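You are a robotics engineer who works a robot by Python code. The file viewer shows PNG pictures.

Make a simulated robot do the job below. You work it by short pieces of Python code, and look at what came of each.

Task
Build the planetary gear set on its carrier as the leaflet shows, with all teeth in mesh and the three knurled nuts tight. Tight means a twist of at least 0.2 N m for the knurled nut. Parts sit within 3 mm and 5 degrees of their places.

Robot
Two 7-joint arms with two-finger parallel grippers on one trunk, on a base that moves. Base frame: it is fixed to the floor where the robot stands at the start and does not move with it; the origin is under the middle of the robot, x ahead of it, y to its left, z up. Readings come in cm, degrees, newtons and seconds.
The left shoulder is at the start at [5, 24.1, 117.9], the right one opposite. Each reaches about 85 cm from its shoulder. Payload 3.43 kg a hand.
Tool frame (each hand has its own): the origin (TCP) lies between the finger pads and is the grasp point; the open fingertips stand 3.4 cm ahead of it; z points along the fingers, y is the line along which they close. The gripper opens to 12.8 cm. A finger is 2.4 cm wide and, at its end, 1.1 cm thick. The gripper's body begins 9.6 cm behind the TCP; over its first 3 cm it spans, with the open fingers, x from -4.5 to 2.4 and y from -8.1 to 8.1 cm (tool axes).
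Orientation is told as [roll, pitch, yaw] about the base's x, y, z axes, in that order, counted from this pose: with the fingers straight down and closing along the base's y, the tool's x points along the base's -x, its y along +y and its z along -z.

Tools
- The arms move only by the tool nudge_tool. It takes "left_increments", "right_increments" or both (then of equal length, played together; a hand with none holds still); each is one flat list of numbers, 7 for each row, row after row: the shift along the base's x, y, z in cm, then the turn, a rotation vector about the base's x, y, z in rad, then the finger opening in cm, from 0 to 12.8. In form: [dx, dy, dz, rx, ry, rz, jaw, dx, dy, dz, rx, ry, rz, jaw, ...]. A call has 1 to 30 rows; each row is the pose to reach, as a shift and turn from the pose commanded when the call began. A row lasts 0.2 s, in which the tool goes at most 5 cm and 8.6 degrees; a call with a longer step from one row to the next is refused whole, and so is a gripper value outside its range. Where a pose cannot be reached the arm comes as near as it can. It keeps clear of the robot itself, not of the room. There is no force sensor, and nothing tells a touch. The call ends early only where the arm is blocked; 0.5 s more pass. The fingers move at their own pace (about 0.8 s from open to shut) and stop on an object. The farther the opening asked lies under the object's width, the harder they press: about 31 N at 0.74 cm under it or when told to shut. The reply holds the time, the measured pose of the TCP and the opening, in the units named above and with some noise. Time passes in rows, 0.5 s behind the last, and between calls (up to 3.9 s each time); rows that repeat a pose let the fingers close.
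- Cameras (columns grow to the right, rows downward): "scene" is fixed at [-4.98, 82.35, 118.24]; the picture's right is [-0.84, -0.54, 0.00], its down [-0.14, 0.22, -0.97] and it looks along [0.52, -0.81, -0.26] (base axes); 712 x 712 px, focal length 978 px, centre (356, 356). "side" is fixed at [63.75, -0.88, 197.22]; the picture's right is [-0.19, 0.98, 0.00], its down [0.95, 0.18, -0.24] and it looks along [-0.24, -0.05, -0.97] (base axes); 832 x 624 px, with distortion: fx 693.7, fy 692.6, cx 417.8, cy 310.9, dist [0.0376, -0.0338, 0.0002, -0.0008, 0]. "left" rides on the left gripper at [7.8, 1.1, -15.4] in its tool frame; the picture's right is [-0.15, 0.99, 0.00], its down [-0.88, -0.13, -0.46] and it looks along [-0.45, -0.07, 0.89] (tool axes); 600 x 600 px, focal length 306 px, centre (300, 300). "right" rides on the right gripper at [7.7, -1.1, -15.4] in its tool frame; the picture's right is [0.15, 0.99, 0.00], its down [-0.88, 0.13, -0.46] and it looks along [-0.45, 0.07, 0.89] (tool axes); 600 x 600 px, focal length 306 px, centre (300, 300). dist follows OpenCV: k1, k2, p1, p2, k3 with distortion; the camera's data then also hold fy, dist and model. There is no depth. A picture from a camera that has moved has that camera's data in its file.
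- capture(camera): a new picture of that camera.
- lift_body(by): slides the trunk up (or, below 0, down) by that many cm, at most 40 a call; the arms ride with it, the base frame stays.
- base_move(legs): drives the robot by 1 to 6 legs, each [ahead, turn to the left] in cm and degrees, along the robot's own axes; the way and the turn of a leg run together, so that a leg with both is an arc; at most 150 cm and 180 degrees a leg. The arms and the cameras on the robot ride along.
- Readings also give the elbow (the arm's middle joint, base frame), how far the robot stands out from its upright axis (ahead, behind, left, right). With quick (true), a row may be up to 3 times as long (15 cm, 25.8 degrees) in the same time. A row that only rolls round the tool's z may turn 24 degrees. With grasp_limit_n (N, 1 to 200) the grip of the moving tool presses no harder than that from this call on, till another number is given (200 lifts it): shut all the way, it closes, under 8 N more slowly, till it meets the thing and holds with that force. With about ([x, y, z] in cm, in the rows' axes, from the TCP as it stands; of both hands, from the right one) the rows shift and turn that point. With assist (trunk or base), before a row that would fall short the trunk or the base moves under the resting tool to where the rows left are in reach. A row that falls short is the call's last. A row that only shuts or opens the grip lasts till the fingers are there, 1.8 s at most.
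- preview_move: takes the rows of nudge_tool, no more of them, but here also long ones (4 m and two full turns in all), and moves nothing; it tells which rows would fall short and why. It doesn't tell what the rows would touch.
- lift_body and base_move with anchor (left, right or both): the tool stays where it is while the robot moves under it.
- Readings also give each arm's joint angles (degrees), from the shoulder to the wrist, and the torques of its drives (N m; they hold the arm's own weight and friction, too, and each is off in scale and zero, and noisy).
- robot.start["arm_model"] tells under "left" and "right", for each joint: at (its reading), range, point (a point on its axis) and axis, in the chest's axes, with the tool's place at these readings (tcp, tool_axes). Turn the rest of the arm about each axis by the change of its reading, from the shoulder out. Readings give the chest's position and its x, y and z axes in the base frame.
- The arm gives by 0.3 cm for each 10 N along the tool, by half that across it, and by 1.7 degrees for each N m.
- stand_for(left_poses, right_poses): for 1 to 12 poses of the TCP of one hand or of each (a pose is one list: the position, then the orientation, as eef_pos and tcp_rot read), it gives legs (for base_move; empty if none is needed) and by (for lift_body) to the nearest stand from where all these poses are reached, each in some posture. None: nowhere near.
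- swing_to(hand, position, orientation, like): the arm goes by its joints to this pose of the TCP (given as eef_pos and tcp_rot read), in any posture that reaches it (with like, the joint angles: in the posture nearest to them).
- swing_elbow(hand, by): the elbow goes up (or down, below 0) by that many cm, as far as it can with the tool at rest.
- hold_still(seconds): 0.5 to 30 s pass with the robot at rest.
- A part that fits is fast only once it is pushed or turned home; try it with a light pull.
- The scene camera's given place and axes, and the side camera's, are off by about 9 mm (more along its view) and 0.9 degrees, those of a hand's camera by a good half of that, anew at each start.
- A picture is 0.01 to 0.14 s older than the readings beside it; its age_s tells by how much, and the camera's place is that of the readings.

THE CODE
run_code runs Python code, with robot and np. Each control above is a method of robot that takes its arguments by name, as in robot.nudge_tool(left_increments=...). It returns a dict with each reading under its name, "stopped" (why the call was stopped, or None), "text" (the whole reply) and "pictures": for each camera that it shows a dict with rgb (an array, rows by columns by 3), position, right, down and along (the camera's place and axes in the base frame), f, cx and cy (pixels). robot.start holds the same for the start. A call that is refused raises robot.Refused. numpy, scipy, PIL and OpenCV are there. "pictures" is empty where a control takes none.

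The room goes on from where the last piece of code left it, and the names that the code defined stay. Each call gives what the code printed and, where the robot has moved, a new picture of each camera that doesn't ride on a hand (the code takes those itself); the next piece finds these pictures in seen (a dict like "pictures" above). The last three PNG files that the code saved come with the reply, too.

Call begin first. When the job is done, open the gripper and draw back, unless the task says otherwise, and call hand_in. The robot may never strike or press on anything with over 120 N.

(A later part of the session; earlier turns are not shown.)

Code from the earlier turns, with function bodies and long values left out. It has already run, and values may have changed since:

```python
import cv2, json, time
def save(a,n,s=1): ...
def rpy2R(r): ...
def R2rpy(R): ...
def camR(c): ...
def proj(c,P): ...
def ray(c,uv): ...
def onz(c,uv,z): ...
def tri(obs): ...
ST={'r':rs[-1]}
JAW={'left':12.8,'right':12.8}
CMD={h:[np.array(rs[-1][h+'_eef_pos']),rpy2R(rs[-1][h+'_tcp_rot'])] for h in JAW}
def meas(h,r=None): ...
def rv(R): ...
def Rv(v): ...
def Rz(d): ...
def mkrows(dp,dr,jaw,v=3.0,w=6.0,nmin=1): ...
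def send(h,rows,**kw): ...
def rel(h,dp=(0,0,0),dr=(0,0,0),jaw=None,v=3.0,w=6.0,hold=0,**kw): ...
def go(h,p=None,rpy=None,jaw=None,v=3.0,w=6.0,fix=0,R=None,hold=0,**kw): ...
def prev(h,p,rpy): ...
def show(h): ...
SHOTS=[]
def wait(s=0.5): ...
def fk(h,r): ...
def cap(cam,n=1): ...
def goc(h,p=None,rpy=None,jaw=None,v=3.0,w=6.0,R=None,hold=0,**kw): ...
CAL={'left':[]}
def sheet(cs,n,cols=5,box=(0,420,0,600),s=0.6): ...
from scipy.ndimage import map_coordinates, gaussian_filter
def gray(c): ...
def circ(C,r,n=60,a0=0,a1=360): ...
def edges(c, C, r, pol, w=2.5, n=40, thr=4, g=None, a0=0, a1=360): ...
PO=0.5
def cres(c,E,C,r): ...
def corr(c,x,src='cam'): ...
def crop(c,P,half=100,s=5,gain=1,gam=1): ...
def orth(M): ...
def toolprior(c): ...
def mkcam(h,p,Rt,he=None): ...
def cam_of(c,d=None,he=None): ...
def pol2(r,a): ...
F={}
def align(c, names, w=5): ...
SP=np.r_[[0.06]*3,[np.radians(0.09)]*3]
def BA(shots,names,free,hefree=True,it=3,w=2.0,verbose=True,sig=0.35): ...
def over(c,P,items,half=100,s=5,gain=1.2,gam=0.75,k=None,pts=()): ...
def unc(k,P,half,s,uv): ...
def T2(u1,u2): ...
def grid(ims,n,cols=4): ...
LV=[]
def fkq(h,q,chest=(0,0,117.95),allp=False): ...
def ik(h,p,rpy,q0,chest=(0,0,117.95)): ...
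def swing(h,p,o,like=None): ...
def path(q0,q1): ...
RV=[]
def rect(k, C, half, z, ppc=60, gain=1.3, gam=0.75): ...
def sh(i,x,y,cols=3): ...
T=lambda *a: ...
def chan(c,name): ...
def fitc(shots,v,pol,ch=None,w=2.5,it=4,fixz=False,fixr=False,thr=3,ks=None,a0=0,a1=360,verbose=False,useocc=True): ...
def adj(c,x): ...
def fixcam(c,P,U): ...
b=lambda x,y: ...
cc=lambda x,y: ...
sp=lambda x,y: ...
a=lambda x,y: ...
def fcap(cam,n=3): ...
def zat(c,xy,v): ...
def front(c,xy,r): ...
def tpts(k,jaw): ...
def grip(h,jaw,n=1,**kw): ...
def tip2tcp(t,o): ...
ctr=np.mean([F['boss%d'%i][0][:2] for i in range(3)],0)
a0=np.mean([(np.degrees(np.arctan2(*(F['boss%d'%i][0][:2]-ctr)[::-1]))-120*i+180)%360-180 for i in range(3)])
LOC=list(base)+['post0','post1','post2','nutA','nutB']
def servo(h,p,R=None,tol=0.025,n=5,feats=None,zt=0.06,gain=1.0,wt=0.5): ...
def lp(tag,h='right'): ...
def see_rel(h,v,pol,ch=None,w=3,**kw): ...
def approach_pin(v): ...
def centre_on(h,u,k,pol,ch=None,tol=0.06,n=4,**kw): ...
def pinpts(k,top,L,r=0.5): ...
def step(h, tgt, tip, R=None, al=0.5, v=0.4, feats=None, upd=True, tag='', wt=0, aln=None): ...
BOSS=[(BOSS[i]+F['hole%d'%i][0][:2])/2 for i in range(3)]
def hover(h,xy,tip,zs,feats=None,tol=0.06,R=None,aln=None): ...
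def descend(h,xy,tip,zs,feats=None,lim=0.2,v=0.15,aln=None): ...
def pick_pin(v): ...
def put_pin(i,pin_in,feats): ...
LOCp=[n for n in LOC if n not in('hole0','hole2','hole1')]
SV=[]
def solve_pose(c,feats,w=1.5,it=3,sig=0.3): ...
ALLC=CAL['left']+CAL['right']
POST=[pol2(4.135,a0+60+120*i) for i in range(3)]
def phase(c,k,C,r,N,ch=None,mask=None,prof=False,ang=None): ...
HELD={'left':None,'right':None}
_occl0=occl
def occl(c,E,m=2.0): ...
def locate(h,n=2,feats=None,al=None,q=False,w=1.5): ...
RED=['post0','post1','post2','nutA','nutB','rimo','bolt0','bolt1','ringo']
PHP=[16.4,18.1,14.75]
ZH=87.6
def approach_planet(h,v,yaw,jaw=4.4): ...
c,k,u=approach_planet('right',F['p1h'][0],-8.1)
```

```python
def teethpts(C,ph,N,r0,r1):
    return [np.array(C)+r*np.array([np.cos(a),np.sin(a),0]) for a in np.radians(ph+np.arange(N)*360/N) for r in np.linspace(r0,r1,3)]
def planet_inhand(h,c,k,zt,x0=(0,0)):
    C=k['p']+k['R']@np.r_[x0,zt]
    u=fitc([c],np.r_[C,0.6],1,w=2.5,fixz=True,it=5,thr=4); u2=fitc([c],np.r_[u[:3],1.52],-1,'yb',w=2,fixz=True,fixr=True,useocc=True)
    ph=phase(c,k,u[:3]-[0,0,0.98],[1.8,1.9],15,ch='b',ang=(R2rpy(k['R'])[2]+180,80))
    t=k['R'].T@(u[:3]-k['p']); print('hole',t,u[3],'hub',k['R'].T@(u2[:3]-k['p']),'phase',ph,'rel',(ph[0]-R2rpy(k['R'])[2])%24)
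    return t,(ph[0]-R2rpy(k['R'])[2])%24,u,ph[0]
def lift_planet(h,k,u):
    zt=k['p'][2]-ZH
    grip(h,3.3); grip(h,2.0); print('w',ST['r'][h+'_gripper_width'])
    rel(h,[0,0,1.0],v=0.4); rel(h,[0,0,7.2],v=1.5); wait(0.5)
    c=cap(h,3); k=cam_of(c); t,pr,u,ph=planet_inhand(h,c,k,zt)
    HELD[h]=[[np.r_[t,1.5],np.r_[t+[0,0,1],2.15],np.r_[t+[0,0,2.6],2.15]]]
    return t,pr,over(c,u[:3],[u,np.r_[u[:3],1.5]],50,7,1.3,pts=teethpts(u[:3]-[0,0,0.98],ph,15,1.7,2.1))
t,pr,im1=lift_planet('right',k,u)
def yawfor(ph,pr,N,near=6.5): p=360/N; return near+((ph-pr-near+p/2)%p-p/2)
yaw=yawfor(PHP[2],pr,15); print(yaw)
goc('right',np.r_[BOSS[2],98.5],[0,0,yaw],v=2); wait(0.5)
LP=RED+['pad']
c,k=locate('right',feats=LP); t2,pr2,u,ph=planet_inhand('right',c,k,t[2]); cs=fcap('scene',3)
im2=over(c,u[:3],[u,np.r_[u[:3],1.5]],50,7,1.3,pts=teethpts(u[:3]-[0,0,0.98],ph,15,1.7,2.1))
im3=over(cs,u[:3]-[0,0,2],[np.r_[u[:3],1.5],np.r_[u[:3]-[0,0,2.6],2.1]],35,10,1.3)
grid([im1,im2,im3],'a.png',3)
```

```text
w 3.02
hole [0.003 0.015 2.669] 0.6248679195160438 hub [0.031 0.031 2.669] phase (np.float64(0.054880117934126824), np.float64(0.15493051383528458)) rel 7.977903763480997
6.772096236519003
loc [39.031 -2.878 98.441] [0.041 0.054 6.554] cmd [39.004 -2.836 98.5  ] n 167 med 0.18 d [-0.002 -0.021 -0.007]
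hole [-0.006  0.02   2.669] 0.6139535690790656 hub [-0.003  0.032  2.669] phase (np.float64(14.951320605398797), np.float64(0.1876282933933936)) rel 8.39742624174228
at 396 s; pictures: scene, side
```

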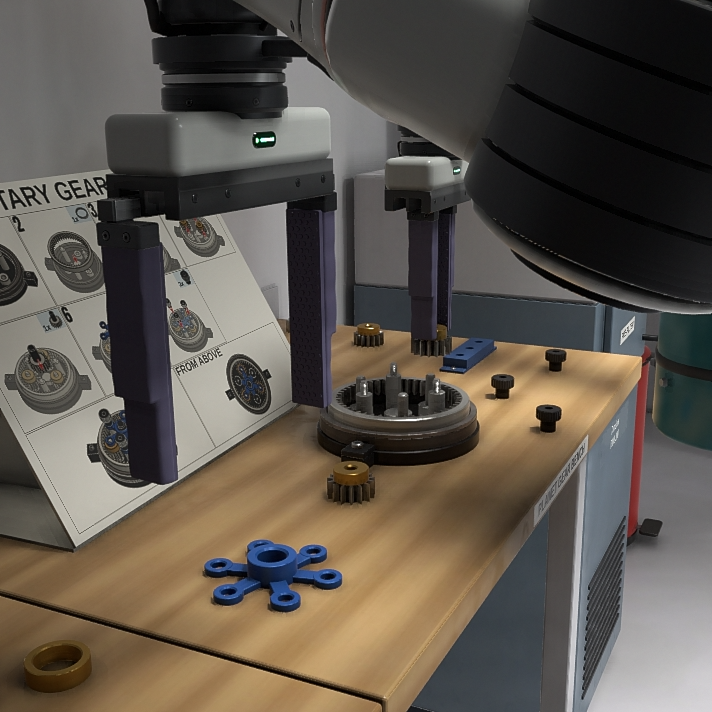

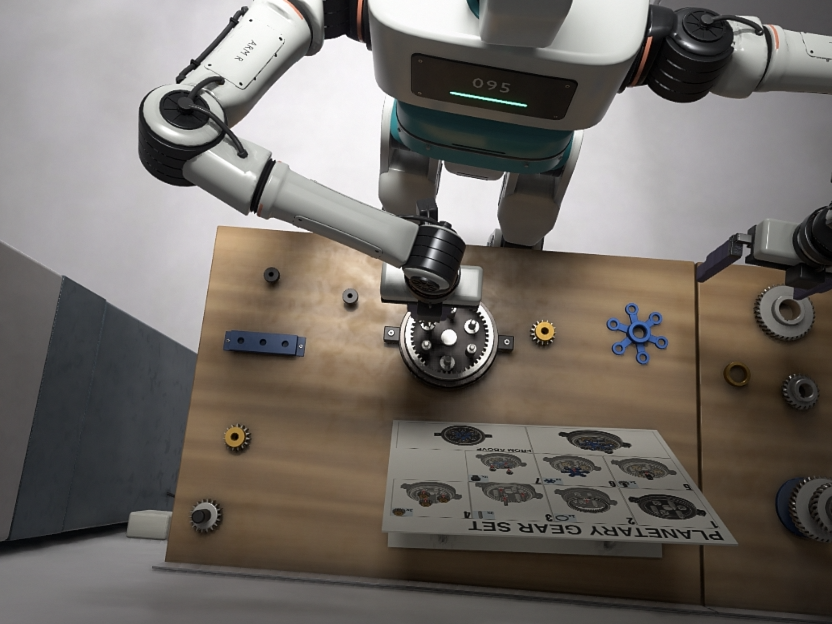

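View /workdir/runs/start0/a.png

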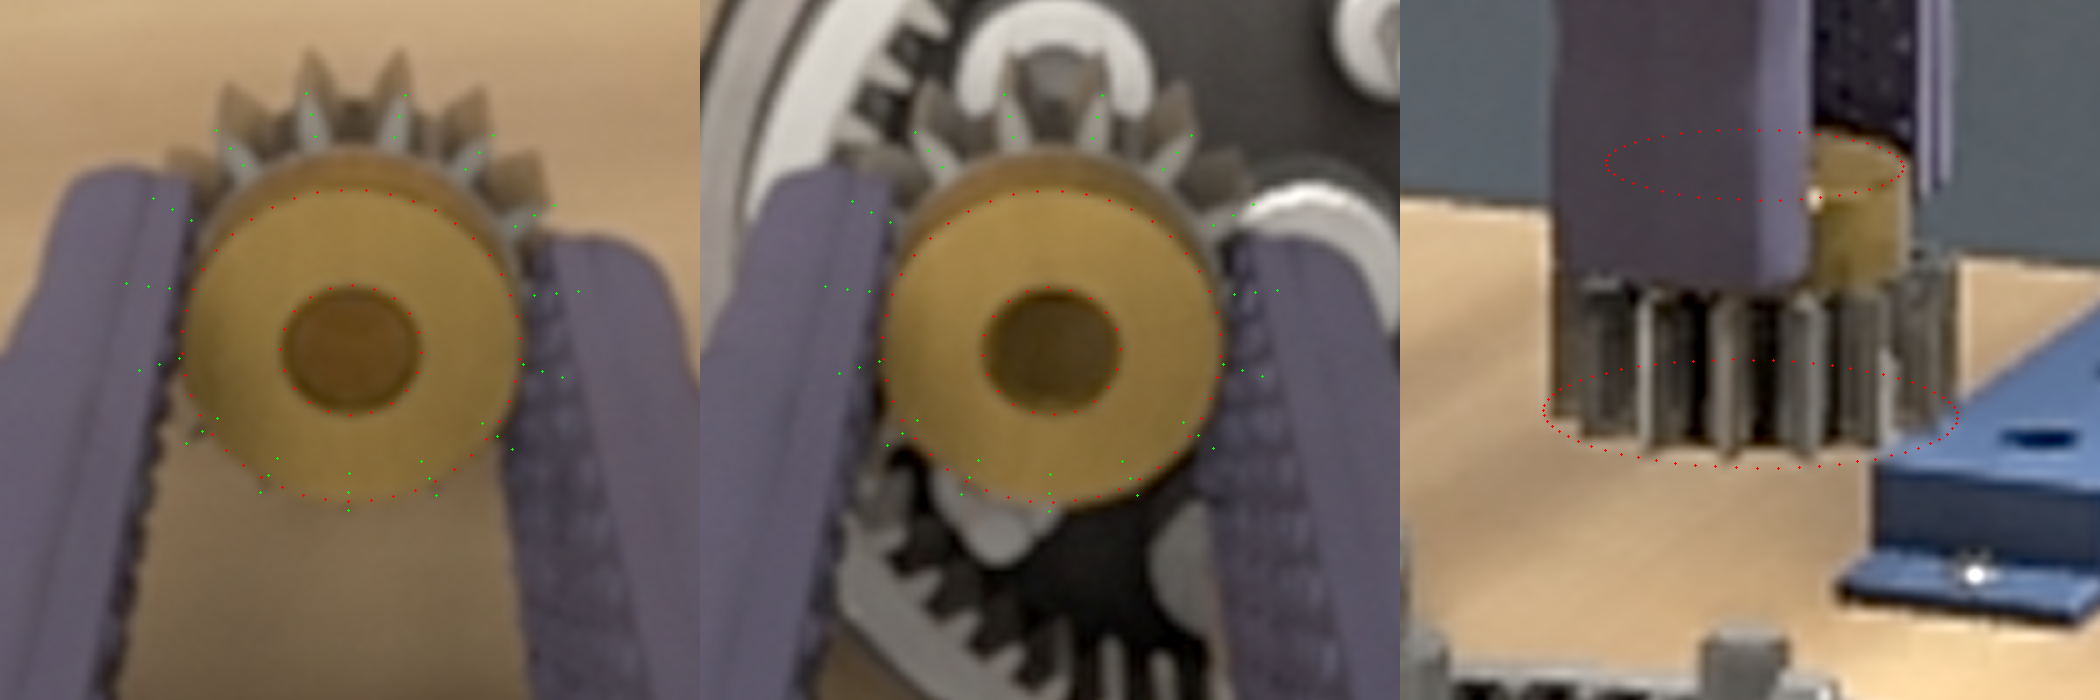

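```python
def put_planet(h,i,t,feats):
    tip=t+[0,0,2.55]
    c,k,e=hover(h,BOSS[i],tip,[92.4,91.7,91.4,91.15],feats)
    c,k,e=descend(h,BOSS[i],tip,[90.85,90.6,90.3,89.9,89.5,89.25,89.0,88.7,88.3,87.9,87.65,87.4,87.25],feats,lim=0.24,v=0.2)
    zt=(k['p']+k['R']@tip)[2]; t2,pr2,u,ph=planet_inhand(h,c,k,t[2]); cs=fcap('scene',3)
    im2=over(c,u[:3],[u,np.r_[u[:3],1.5]],60,6,1.3,pts=teethpts(u[:3]-[0,0,0.98],ph,15,1.7,2.1))
    im3=over(cs,u[:3]-[0,0,1],[],45,8,1.3)
    grid([im2,im3],'a.png',2); return zt
zt=put_planet('right',2,t2,LP); print(zt)
```

```text
z 92.40 act [39.038 -3.002 92.451] err [ 0.034 -0.167  0.051] rot [ 0.005  0.08  -0.215] n 172 tq [12.93, 1.47, 5.1, -1.56] w 3.01
 z 91.70 act [38.965 -2.825 91.576] err [-0.039  0.01  -0.124] rot [-0.007  0.062 -0.19 ] n 171 tq [13.53, 1.9, 5.2, -1.55] w 3.01
 z 91.40 act [38.915 -2.743 91.423] err [-0.089  0.092  0.023] rot [-0.03   0.071 -0.211] n 166 tq [12.9, 1.23, 5.24, -1.76] w 3.01
 z 91.15 act [39.035 -2.812 91.246] err [0.031 0.023 0.096] rot [-0.034  0.049 -0.218] n 166 tq [12.98, 1.93, 5.04, -1.55] w 3.01
 z 90.85 act [39.067 -2.82  90.935] err [0.062 0.015 0.085] rot [ 0.     0.071 -0.191] n 164 tq [12.52, 0.99, 5.0, -1.43] w 3.01
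 z 90.60 act [38.949 -2.829 90.612] err [-0.056  0.007  0.012] rot [ 0.036  0.098 -0.19 ] n 170 tq [12.86, 1.91, 5.06, -1.17] w 3.01
 z 90.30 act [38.965 -2.826 90.224] err [-0.039  0.01  -0.076] rot [ 0.05   0.088 -0.196] n 169 tq [12.64, 0.96, 5.13, -1.42] w 3.01
 z 89.90 act [38.979 -2.842 89.849] err [-0.026 -0.006 -0.051] rot [-0.068  0.1   -0.221] n 168 tq [12.49, 1.4, 5.16, -1.29] w 3.01
 z 89.50 act [39.067 -2.807 89.469] err [ 0.062  0.028 -0.031] rot [ 0.004  0.081 -0.192] n 167 tq [12.6, 0.73, 4.94, -1.69] w 3.01
 z 89.25 act [38.996 -2.841 89.207] err [-0.009 -0.006 -0.043] rot [ 0.033  0.083 -0.174] n 166 tq [13.43, 2.14, 4.87, -1.43] w 3.01
 z 89.00 act [38.999 -2.856 89.015] err [-0.005 -0.02   0.015] rot [ 0.012  0.047 -0.203] n 167 tq [13.58, 1.89, 5.25, -1.09] w 3.01
 z 88.70 act [39.026 -2.853 88.715] err [ 0.022 -0.018  0.015] rot [ 0.009  0.09  -0.186] n 165 tq [12.66, 0.57, 4.73, -1.45] w 3.01
 z 88.30 act [39.04  -2.865 88.218] err [ 0.036 -0.03  -0.082] rot [-0.011  0.092 -0.209] n 163 tq [13.01, 0.99, 4.91, -1.25] w 3.01
 z 87.90 act [39.05  -2.87  87.827] err [ 0.045 -0.034 -0.073] rot [ 0.065  0.118 -0.233] n 164 tq [13.16, 0.85, 4.75, -0.95] w 3.01
 z 87.65 act [39.047 -2.871 87.646] err [ 0.043 -0.035 -0.004] rot [ 0.199  0.144 -0.175] n 161 tq [12.41, 0.58, 3.96, -1.44] w 3.01
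 z 87.40 act [39.047 -2.87  87.641] err [ 0.043 -0.035  0.241] rot [ 0.038  0.08  -0.208] n 162 tq [10.99, 0.3, 3.37, -1.34] w 3.01
blocked
hole [-0.019  0.016  2.669] 0.643083795121021 hub [ 0.003 -0.002  2.669] phase (np.float64(14.473610606841875), np.float64(0.23588148292994676)) rel 7.909782482990351
87.64096957379877
at 409 s; pictures: scene, side, a.png
```

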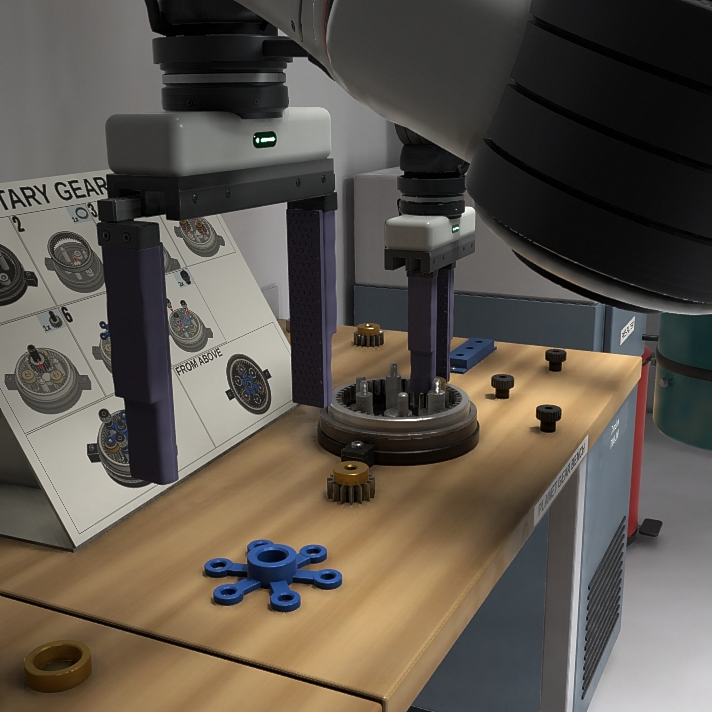

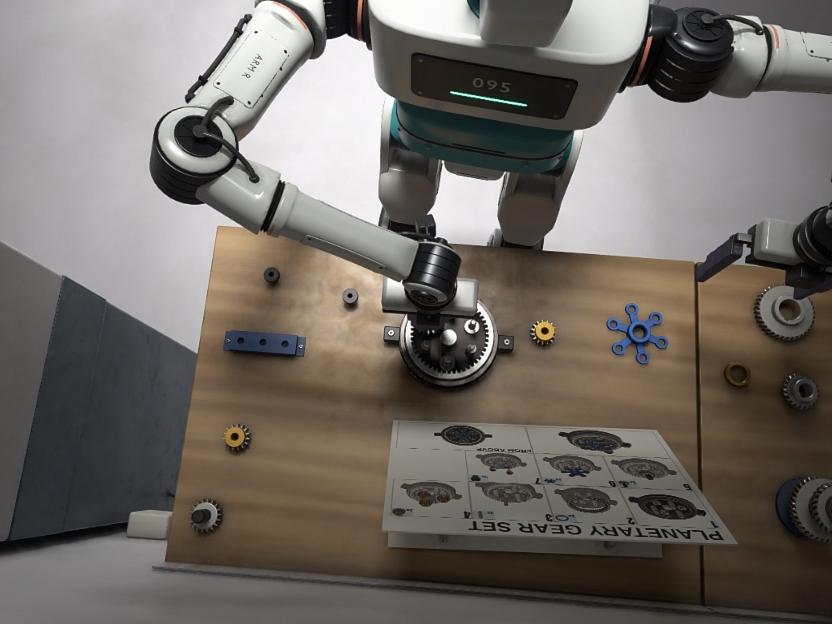

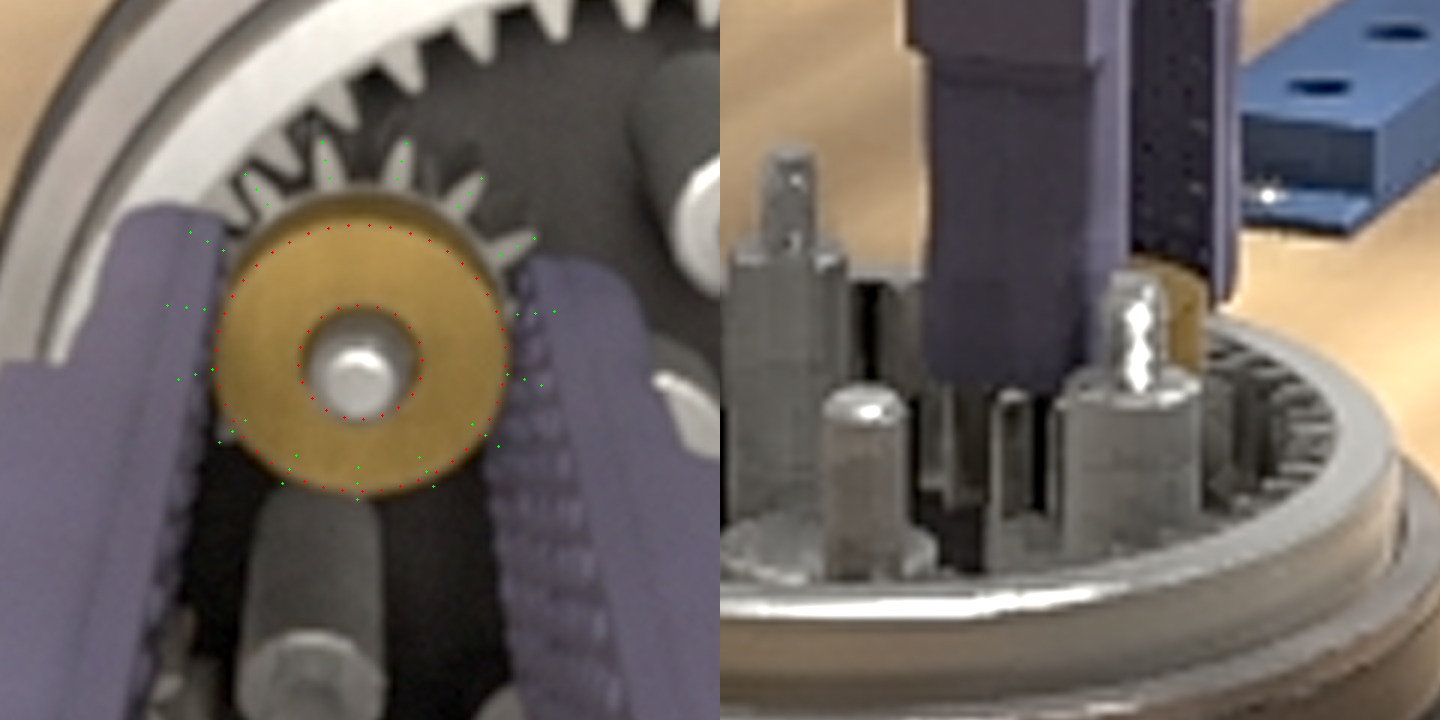

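```python
def release(h,jaw,up=5.5,back=0.22):
    rel(h,[0,0,back],v=0.2); grip(h,jaw); HELD[h]=None; rel(h,[0,0,up],v=0.8); wait(0.5)
release('right',3.6)
goc('right',[43,-2,97],jaw=8); wait(0.5); c,k=locate('right',feats=LP)
print(phase(c,k,np.r_[BOSS[2],89.22],[1.8,1.9],15,ang=(66,130)))
save(rect(k,ctr,8.5,89.25,55),'b.png')
goc('right',[50,-22,97],[0,0,-11.4],v=2.5)
c,k,u=approach_planet('right',F['p2h'][0],-11.4)
save(over(c,u[:3],[u,np.r_[u[:3],1.5]],60,6,1.3),'a.png')
```

```text
loc [42.91  -2.295 96.958] [0.011 0.265 6.567] cmd [43. -2. 97.] n 232 med 0.14 d [-0.019 -0.058  0.004]
(np.float64(14.400090763224272), np.float64(0.24533173092986288))
hover [ 0.054 -0.081 -4.287] [-0.015  0.055  0.   ] phase (np.float64(22.350492150384916), np.float64(0.09648947858176933))
down [-0.111  0.034 -2.584] [-0.091  0.033  0.   ] [ 62.525 -28.97   90.184]
  rel [-0.022  0.104 -2.633]
  rel [ 0.054  0.033 -2.604]
at 423 s; pictures: scene, side, b.png, a.png
```

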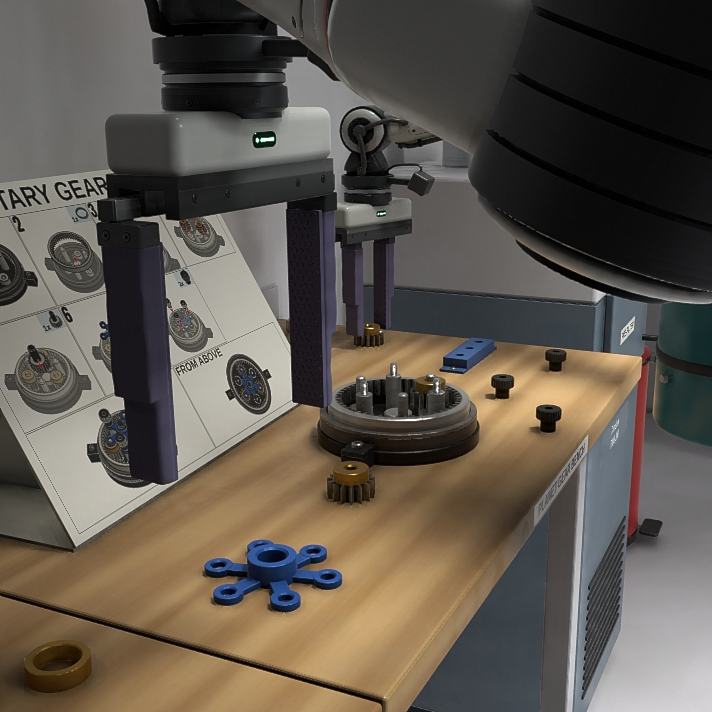

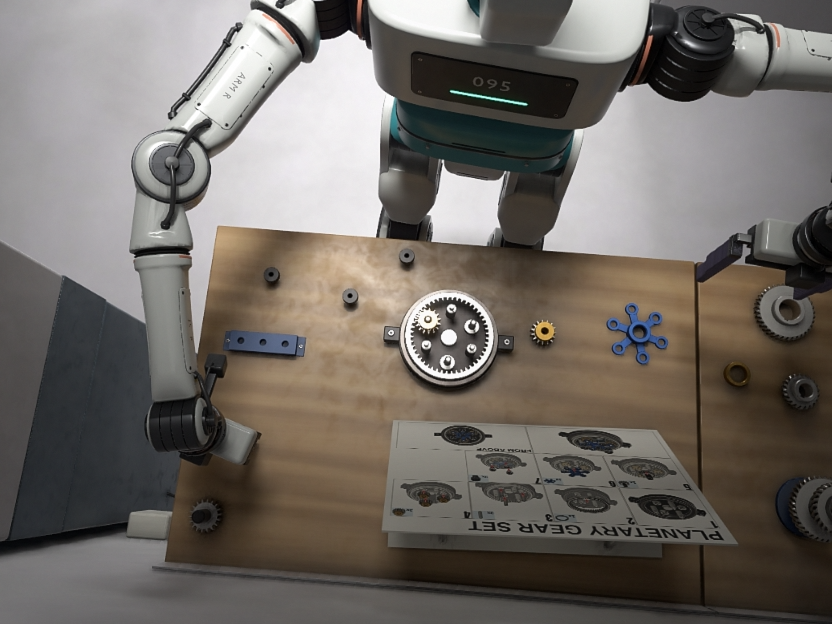

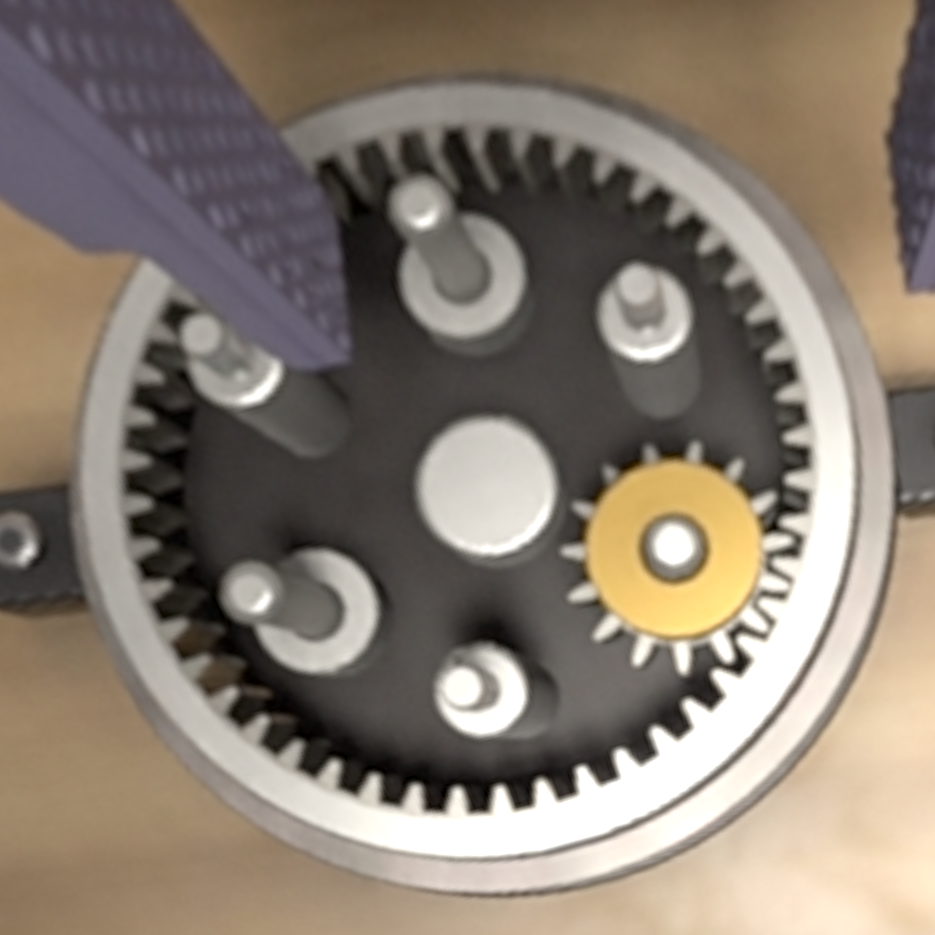

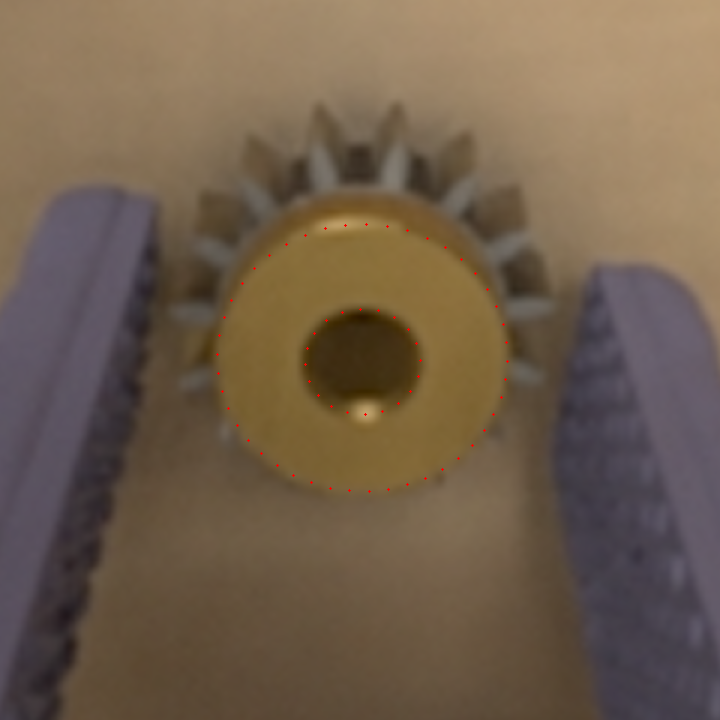

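```python
t,pr,im1=lift_planet('right',k,u)
yaw=yawfor(PHP[0],pr,15); print(yaw)
goc('right',[48,-14,98.5],[0,0,yaw],v=2.5); goc('right',np.r_[BOSS[0],98.5],v=2); wait(0.5)
c,k=locate('right',feats=LP); t2,pr2,u,ph=planet_inhand('right',c,k,t[2])
print([np.round(phase(c,k,np.r_[ctr,89.3],[6.0,6.1,6.2],48,ang=(a0+120*i,30)),2) for i in (1,2)])
assert np.linalg.norm(t2-t)<0.05 and abs(pr2-pr)<1.5
zt=put_planet('right',0,(t+t2)/2,LP); print(zt)
```

```text
w 2.98
hole [-0.065  0.019  2.604] 0.6281850868432953 hub [-0.041  0.019  2.604] phase (np.float64(22.353559613478943), np.float64(0.1507360094129264)) rel 9.807723788177931
6.5922762118220675
loc [44.64   1.418 98.425] [ 0.212 -0.014  6.567] cmd [44.763  1.416 98.5  ] n 230 med 0.09 d [-0.015 -0.025  0.006]
hole [-0.074  0.023  2.604] 0.6175585342734247 hub [-0.056  0.02   2.604] phase (np.float64(16.302396066800917), np.float64(0.2031879486580563)) rel 9.73559619951778
[array([6.36, 0.34]), array([5.29, 0.25])]
 z 92.40 act [44.712  1.501 92.314] err [-0.05   0.084 -0.086] rot [0.174 0.018 0.011] n 232 tq [14.33, 2.59, 5.15, -1.79] w 2.98
 z 91.70 act [44.737  1.488 91.729] err [-0.026  0.072  0.029] rot [ 0.18   0.027 -0.025] n 235 tq [14.62, 2.84, 5.08, -1.88] w 2.98
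 z 91.40 act [44.86   1.308 91.472] err [ 0.098 -0.108  0.072] rot [ 0.182  0.051 -0.044] n 230 tq [14.4, 1.73, 5.23, -1.57] w 2.98
 z 91.15 act [44.736  1.423 91.135] err [-0.027  0.007 -0.015] rot [ 0.182  0.039 -0.003] n 231 tq [14.67, 2.44, 4.97, -1.82] w 2.98
 z 90.85 act [44.751  1.415 90.851] err [-0.011 -0.001  0.001] rot [ 0.213  0.036 -0.051] n 232 tq [14.14, 1.58, 4.9, -1.78] w 2.98
 z 90.60 act [44.75   1.425 90.686] err [-0.012  0.008  0.086] rot [ 0.174  0.008 -0.012] n 231 tq [15.04, 1.88, 5.39, -2.03] w 2.98
 z 90.30 act [44.942  1.435 90.338] err [0.179 0.018 0.038] rot [ 0.181  0.064 -0.029] n 232 tq [14.16, 2.15, 4.96, -2.0] w 2.98
 z 89.90 act [44.898  1.373 89.875] err [ 0.136 -0.043 -0.025] rot [ 0.183  0.014 -0.04 ] n 231 tq [14.17, 1.27, 4.79, -1.87] w 2.98
 z 89.50 act [44.822  1.379 89.463] err [ 0.059 -0.037 -0.037] rot [ 0.17   0.005 -0.002] n 231 tq [14.03, 1.63, 5.09, -1.66] w 2.98
 z 89.25 act [44.729  1.344 89.233] err [-0.034 -0.072 -0.017] rot [ 0.196  0.041 -0.026] n 229 tq [14.56, 2.56, 5.0, -1.62] w 2.98
 z 89.00 act [44.787  1.373 88.98 ] err [ 0.024 -0.044 -0.02 ] rot [0.268 0.033 0.002] n 236 tq [14.2, 1.24, 4.96, -2.1] w 2.98
 z 88.70 act [44.713  1.361 88.722] err [-0.05  -0.056  0.022] rot [ 0.181  0.05  -0.029] n 235 tq [14.66, 2.44, 4.83, -1.29] w 2.98
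 z 88.30 act [44.804  1.385 88.399] err [ 0.042 -0.032  0.099] rot [ 0.146  0.056 -0.004] n 236 tq [13.98, 1.87, 4.81, -1.95] w 2.98
 z 87.90 act [44.808  1.395 87.958] err [ 0.046 -0.021  0.058] rot [ 0.177  0.04  -0.009] n 237 tq [14.14, 1.24, 4.79, -1.83] w 2.98
 z 87.65 act [44.77   1.39  87.647] err [ 0.008 -0.027 -0.003] rot [ 0.164  0.039 -0.026] n 235 tq [14.21, 2.07, 5.14, -1.41] w 2.98
 z 87.40 act [44.768  1.388 87.615] err [ 0.006 -0.029  0.215] rot [ 0.367 -0.001 -0.028] n 234 tq [12.67, 2.11, 3.37, -0.76] w 2.98
 z 87.25 act [44.77   1.385 87.61 ] err [ 0.007 -0.031  0.36 ] rot [ 0.326  0.092 -0.06 ] n 235 tq [11.8, 1.42, 3.26, -1.5] w 2.98
blocked
hole [-0.08   0.025  2.604] 0.6407376986589771 hub [-0.065  0.003  2.604] phase (np.float64(16.12501565934394), np.float64(0.22760213958845943)) rel 9.592086718131373
87.6098615938568
at 446 s; pictures: scene, side, a.png
```

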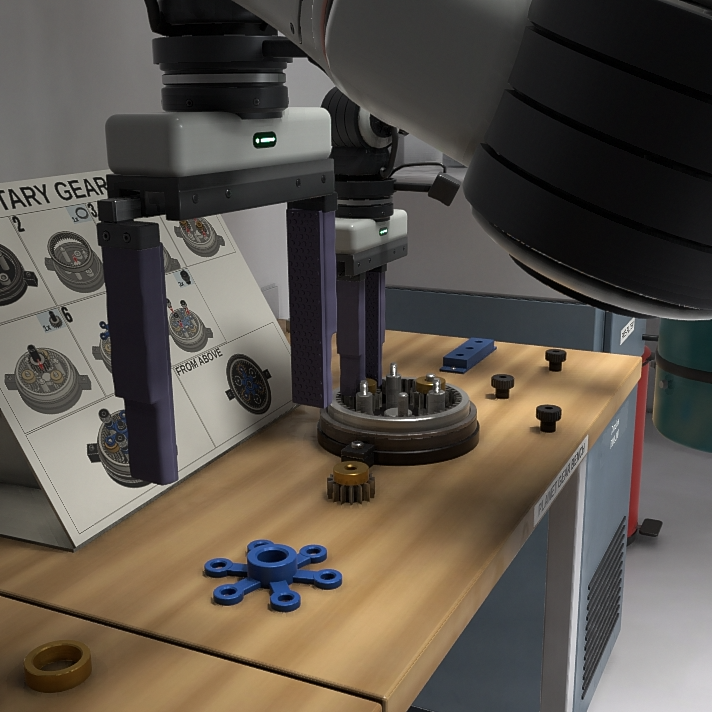

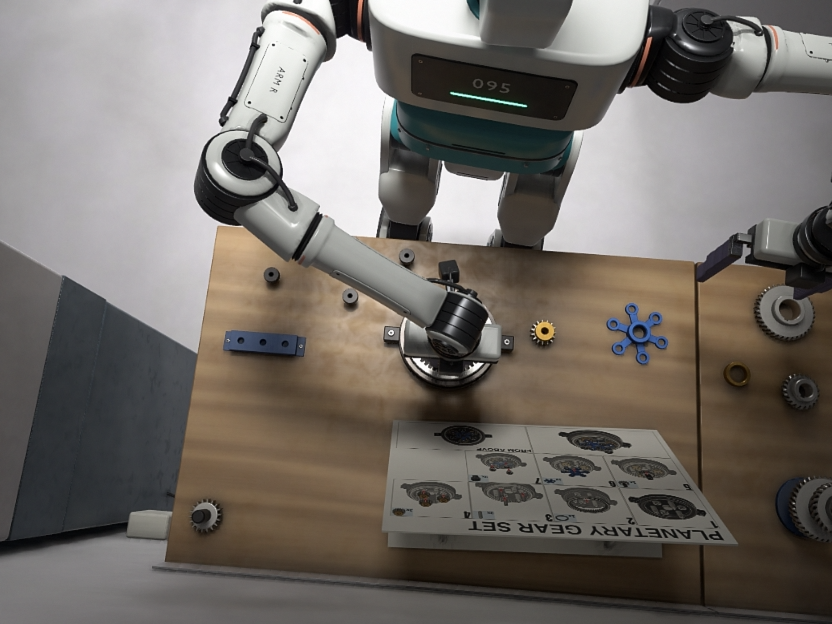

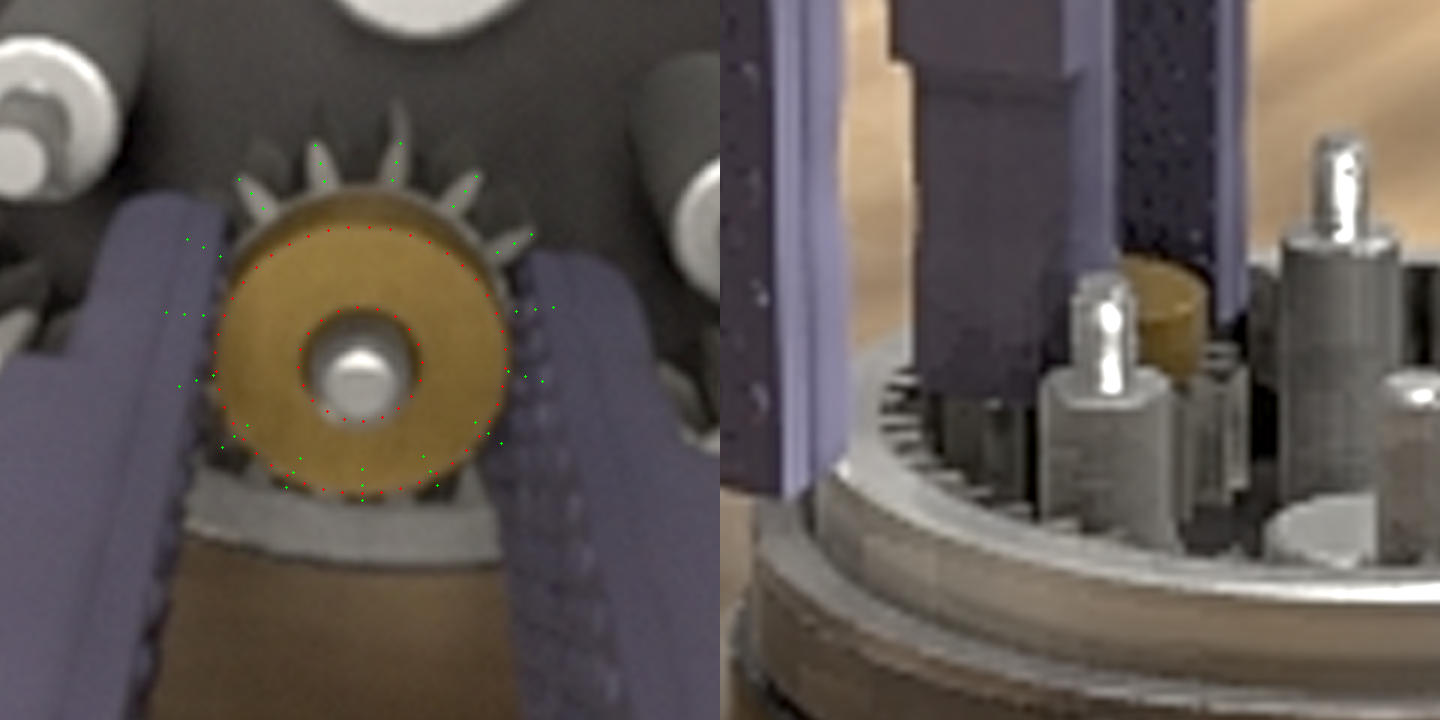

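```python
release('right',3.6,back=0.33)
goc('right',[46,-8,99],v=2); goc('right',[52,-28,101],[0,0,-10],v=3,jaw=4)
goc('left',[34,28,100],[0,0,-8.2],jaw=4.4); show('left')
c,k,u=approach_planet('left',F['p3h'][0],-8.2)
save(over(c,u[:3],[u,np.r_[u[:3],1.5]],60,6,1.3),'a.png')
```

```text
left [34.02, 27.87, 99.97] [-0.1, 0.3, -8.1] w 4.44 q [97.4, 70.1, -87.0, 128.9, 98.5, -96.3, 51.2] elb [17.09, 52.53, 120.24] chest [0.04, -0.11, 118.24]
hover [ 0.105  0.072 -4.066] [0.029 0.049 0.   ] phase (np.float64(3.043219725900907), np.float64(0.12266276902828105))
down [-0.054  0.136 -2.69 ] [0.022 0.023 0.   ] [36.752 15.889 90.29 ]
  rel [-0.1    0.001 -2.648]
  rel [ 0.03  -0.019 -2.614]
at 462 s; pictures: scene, side, a.png
```

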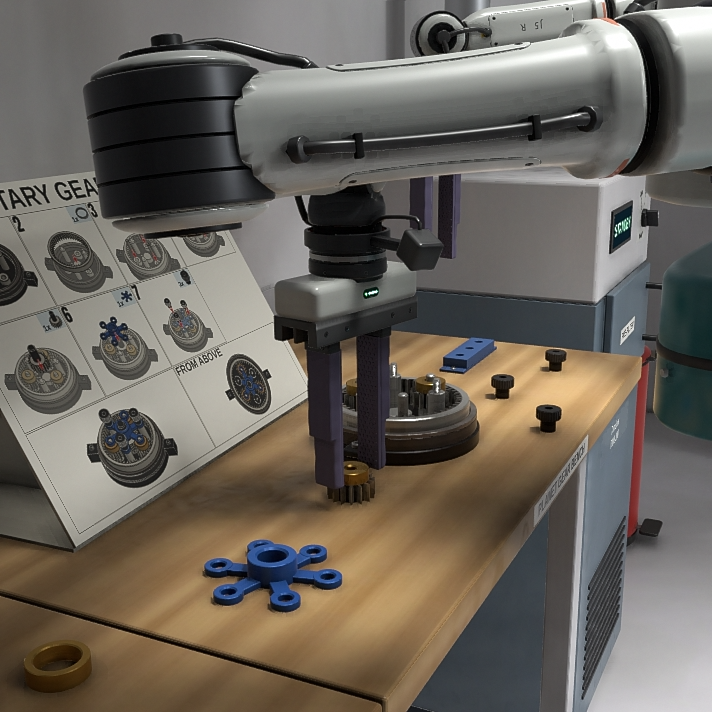

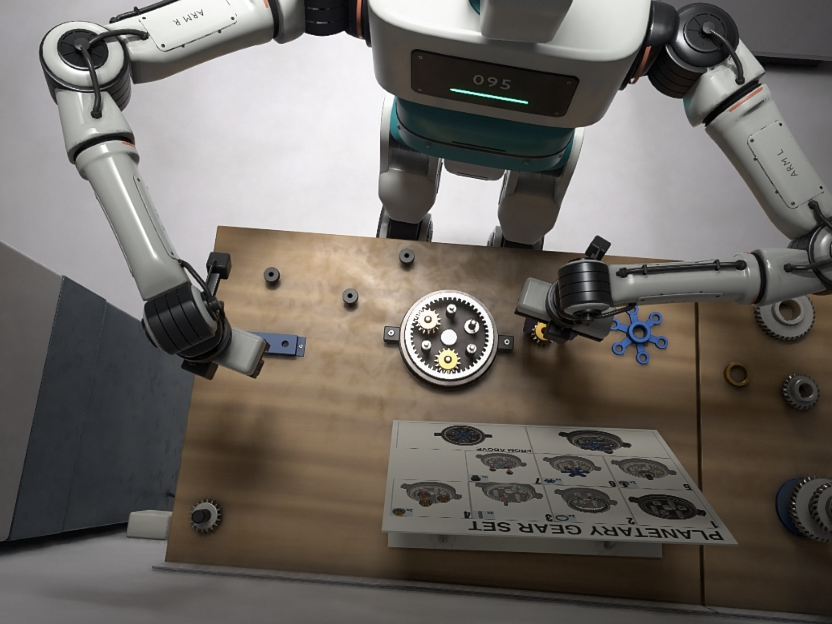

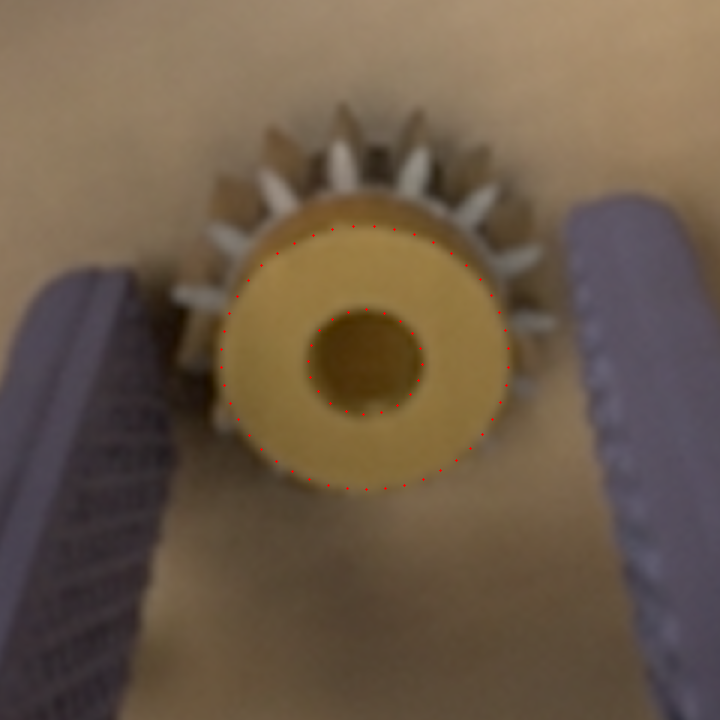

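```python
rel('left',[0,0,0.1]); wait(0.5); c,k,u=see_rel('left',u,1,thr=4); print(u[:3]-k['p'])
t,pr,im1=lift_planet('left',k,u)
goc('left',np.r_[BOSS[1],98.5],[0,0,6.5],v=2); wait(0.5)
c,k=locate('left',feats=LP); t2,pr2,u,ph=planet_inhand('left',c,k,t[2])
pr_=phase(c,k,np.r_[ctr,89.3],[6.0,6.1,6.2],48,ang=(a0+120,40)); print(pr_)
PHP[1]=(a0+3.2*((pr_[0]-a0+3.75)%7.5-3.75)+12)%24; yaw=yawfor(PHP[1],(pr+pr2)/2,15); print(PHP,yaw)
assert np.linalg.norm(t2-t)<0.05 and abs(pr2-pr)<1.5 and abs(PHP[1]-18.1)<1.5
goc('left',None,[0,0,yaw])
zt=put_planet('left',1,(t+t2)/2,LP); print(zt)
```

```text
[-0.044 -0.094 -2.756]
w 3.02
hole [ 0.015 -0.001  2.756] 0.6154665375477657 hub [ 0.014 -0.029  2.756] phase (np.float64(3.046901502657876), np.float64(0.22529450087518754)) rel 11.208639453787
loc [38.256  4.146 98.511] [-0.128  0.217  6.47 ] cmd [38.199  4.273 98.5  ] n 171 med 0.15 d [ 0.008 -0.022  0.   ]
hole [ 0.009 -0.002  2.756] 0.6089637864904413 hub [ 0.016 -0.012  2.756] phase (np.float64(17.76757337864825), np.float64(0.2124619329902416)) rel 11.298021886633418
(np.float64(6.002616948460662), np.float64(0.23874426018107253))
[16.4, np.float64(16.99626768774219), 14.75] 5.742937017531981
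 z 92.40 act [38.249  4.136 92.464] err [ 0.05  -0.137  0.064] rot [-0.215  0.218 -0.072] n 169 tq [19.87, 0.17, 6.55, 0.19] w 3.02
 z 91.70 act [38.243  4.299 91.722] err [0.044 0.026 0.022] rot [-0.169  0.219 -0.079] n 168 tq [19.93, -0.09, 6.63, 0.16] w 3.02
 z 91.40 act [38.163  4.246 91.36 ] err [-0.036 -0.028 -0.04 ] rot [-0.205  0.267 -0.077] n 168 tq [19.46, -0.25, 6.59, 0.17] w 3.02
 z 91.15 act [38.17   4.254 91.143] err [-0.029 -0.019 -0.007] rot [-0.2    0.265 -0.094] n 170 tq [19.34, -0.01, 6.59, 0.35] w 3.02
 z 90.85 act [38.185  4.263 90.913] err [-0.014 -0.01   0.063] rot [-0.193  0.229 -0.063] n 166 tq [18.9, -0.06, 6.35, 0.4] w 3.02
 z 90.60 act [38.199  4.273 90.603] err [-0.    -0.     0.003] rot [-0.182  0.23  -0.06 ] n 164 tq [18.77, 0.25, 6.42, 0.45] w 3.02
 z 90.30 act [38.195  4.286 90.182] err [-0.004  0.013 -0.118] rot [-0.183  0.309 -0.077] n 167 tq [19.31, 0.13, 6.49, 0.54] w 3.02
 z 89.90 act [38.21   4.283 89.801] err [ 0.011  0.01  -0.099] rot [-0.203  0.303 -0.061] n 165 tq [19.06, -0.2, 6.46, 0.5] w 3.02
 z 89.50 act [38.095  4.301 89.487] err [-0.104  0.028 -0.013] rot [-0.259  0.251 -0.084] n 165 tq [18.67, 0.13, 6.3, 0.61] w 3.02
 z 89.25 act [38.134  4.301 89.203] err [-0.065  0.027 -0.047] rot [-0.195  0.261 -0.075] n 164 tq [18.9, -0.6, 6.3, 0.46] w 3.02
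 z 89.00 act [38.145  4.302 88.905] err [-0.054  0.029 -0.095] rot [-0.208  0.233 -0.079] n 163 tq [18.93, -0.57, 6.43, 0.49] w 3.02
 z 88.70 act [38.15   4.291 88.594] err [-0.049  0.018 -0.106] rot [-0.2    0.253 -0.07 ] n 159 tq [18.81, -0.41, 6.38, 0.57] w 3.02
 z 88.30 act [38.166  4.3   88.198] err [-0.033  0.027 -0.102] rot [-0.216  0.291 -0.042] n 154 tq [18.98, -0.72, 6.35, 0.61] w 3.02
 z 87.90 act [38.187  4.308 87.826] err [-0.012  0.035 -0.074] rot [-0.206  0.25  -0.037] n 144 tq [19.0, -0.54, 6.46, 0.64] w 3.02
 z 87.65 act [38.215  4.309 87.684] err [0.016 0.036 0.034] rot [-0.448  0.364 -0.047] n 150 tq [18.86, 1.13, 5.8, 0.53] w 3.02
 z 87.40 act [38.217  4.308 87.658] err [0.018 0.034 0.258] rot [-0.225  0.265 -0.008] n 141 tq [16.17, -0.35, 4.34, 0.08] w 3.02
blocked
hole [-0.006 -0.009  2.756] 0.6462900205676066 hub [ 0.012 -0.006  2.756] phase (np.float64(16.816831980208324), np.float64(0.24400135340738605)) rel 11.0826925244844
87.65803523693714
at 482 s; pictures: scene, side, a.png
```

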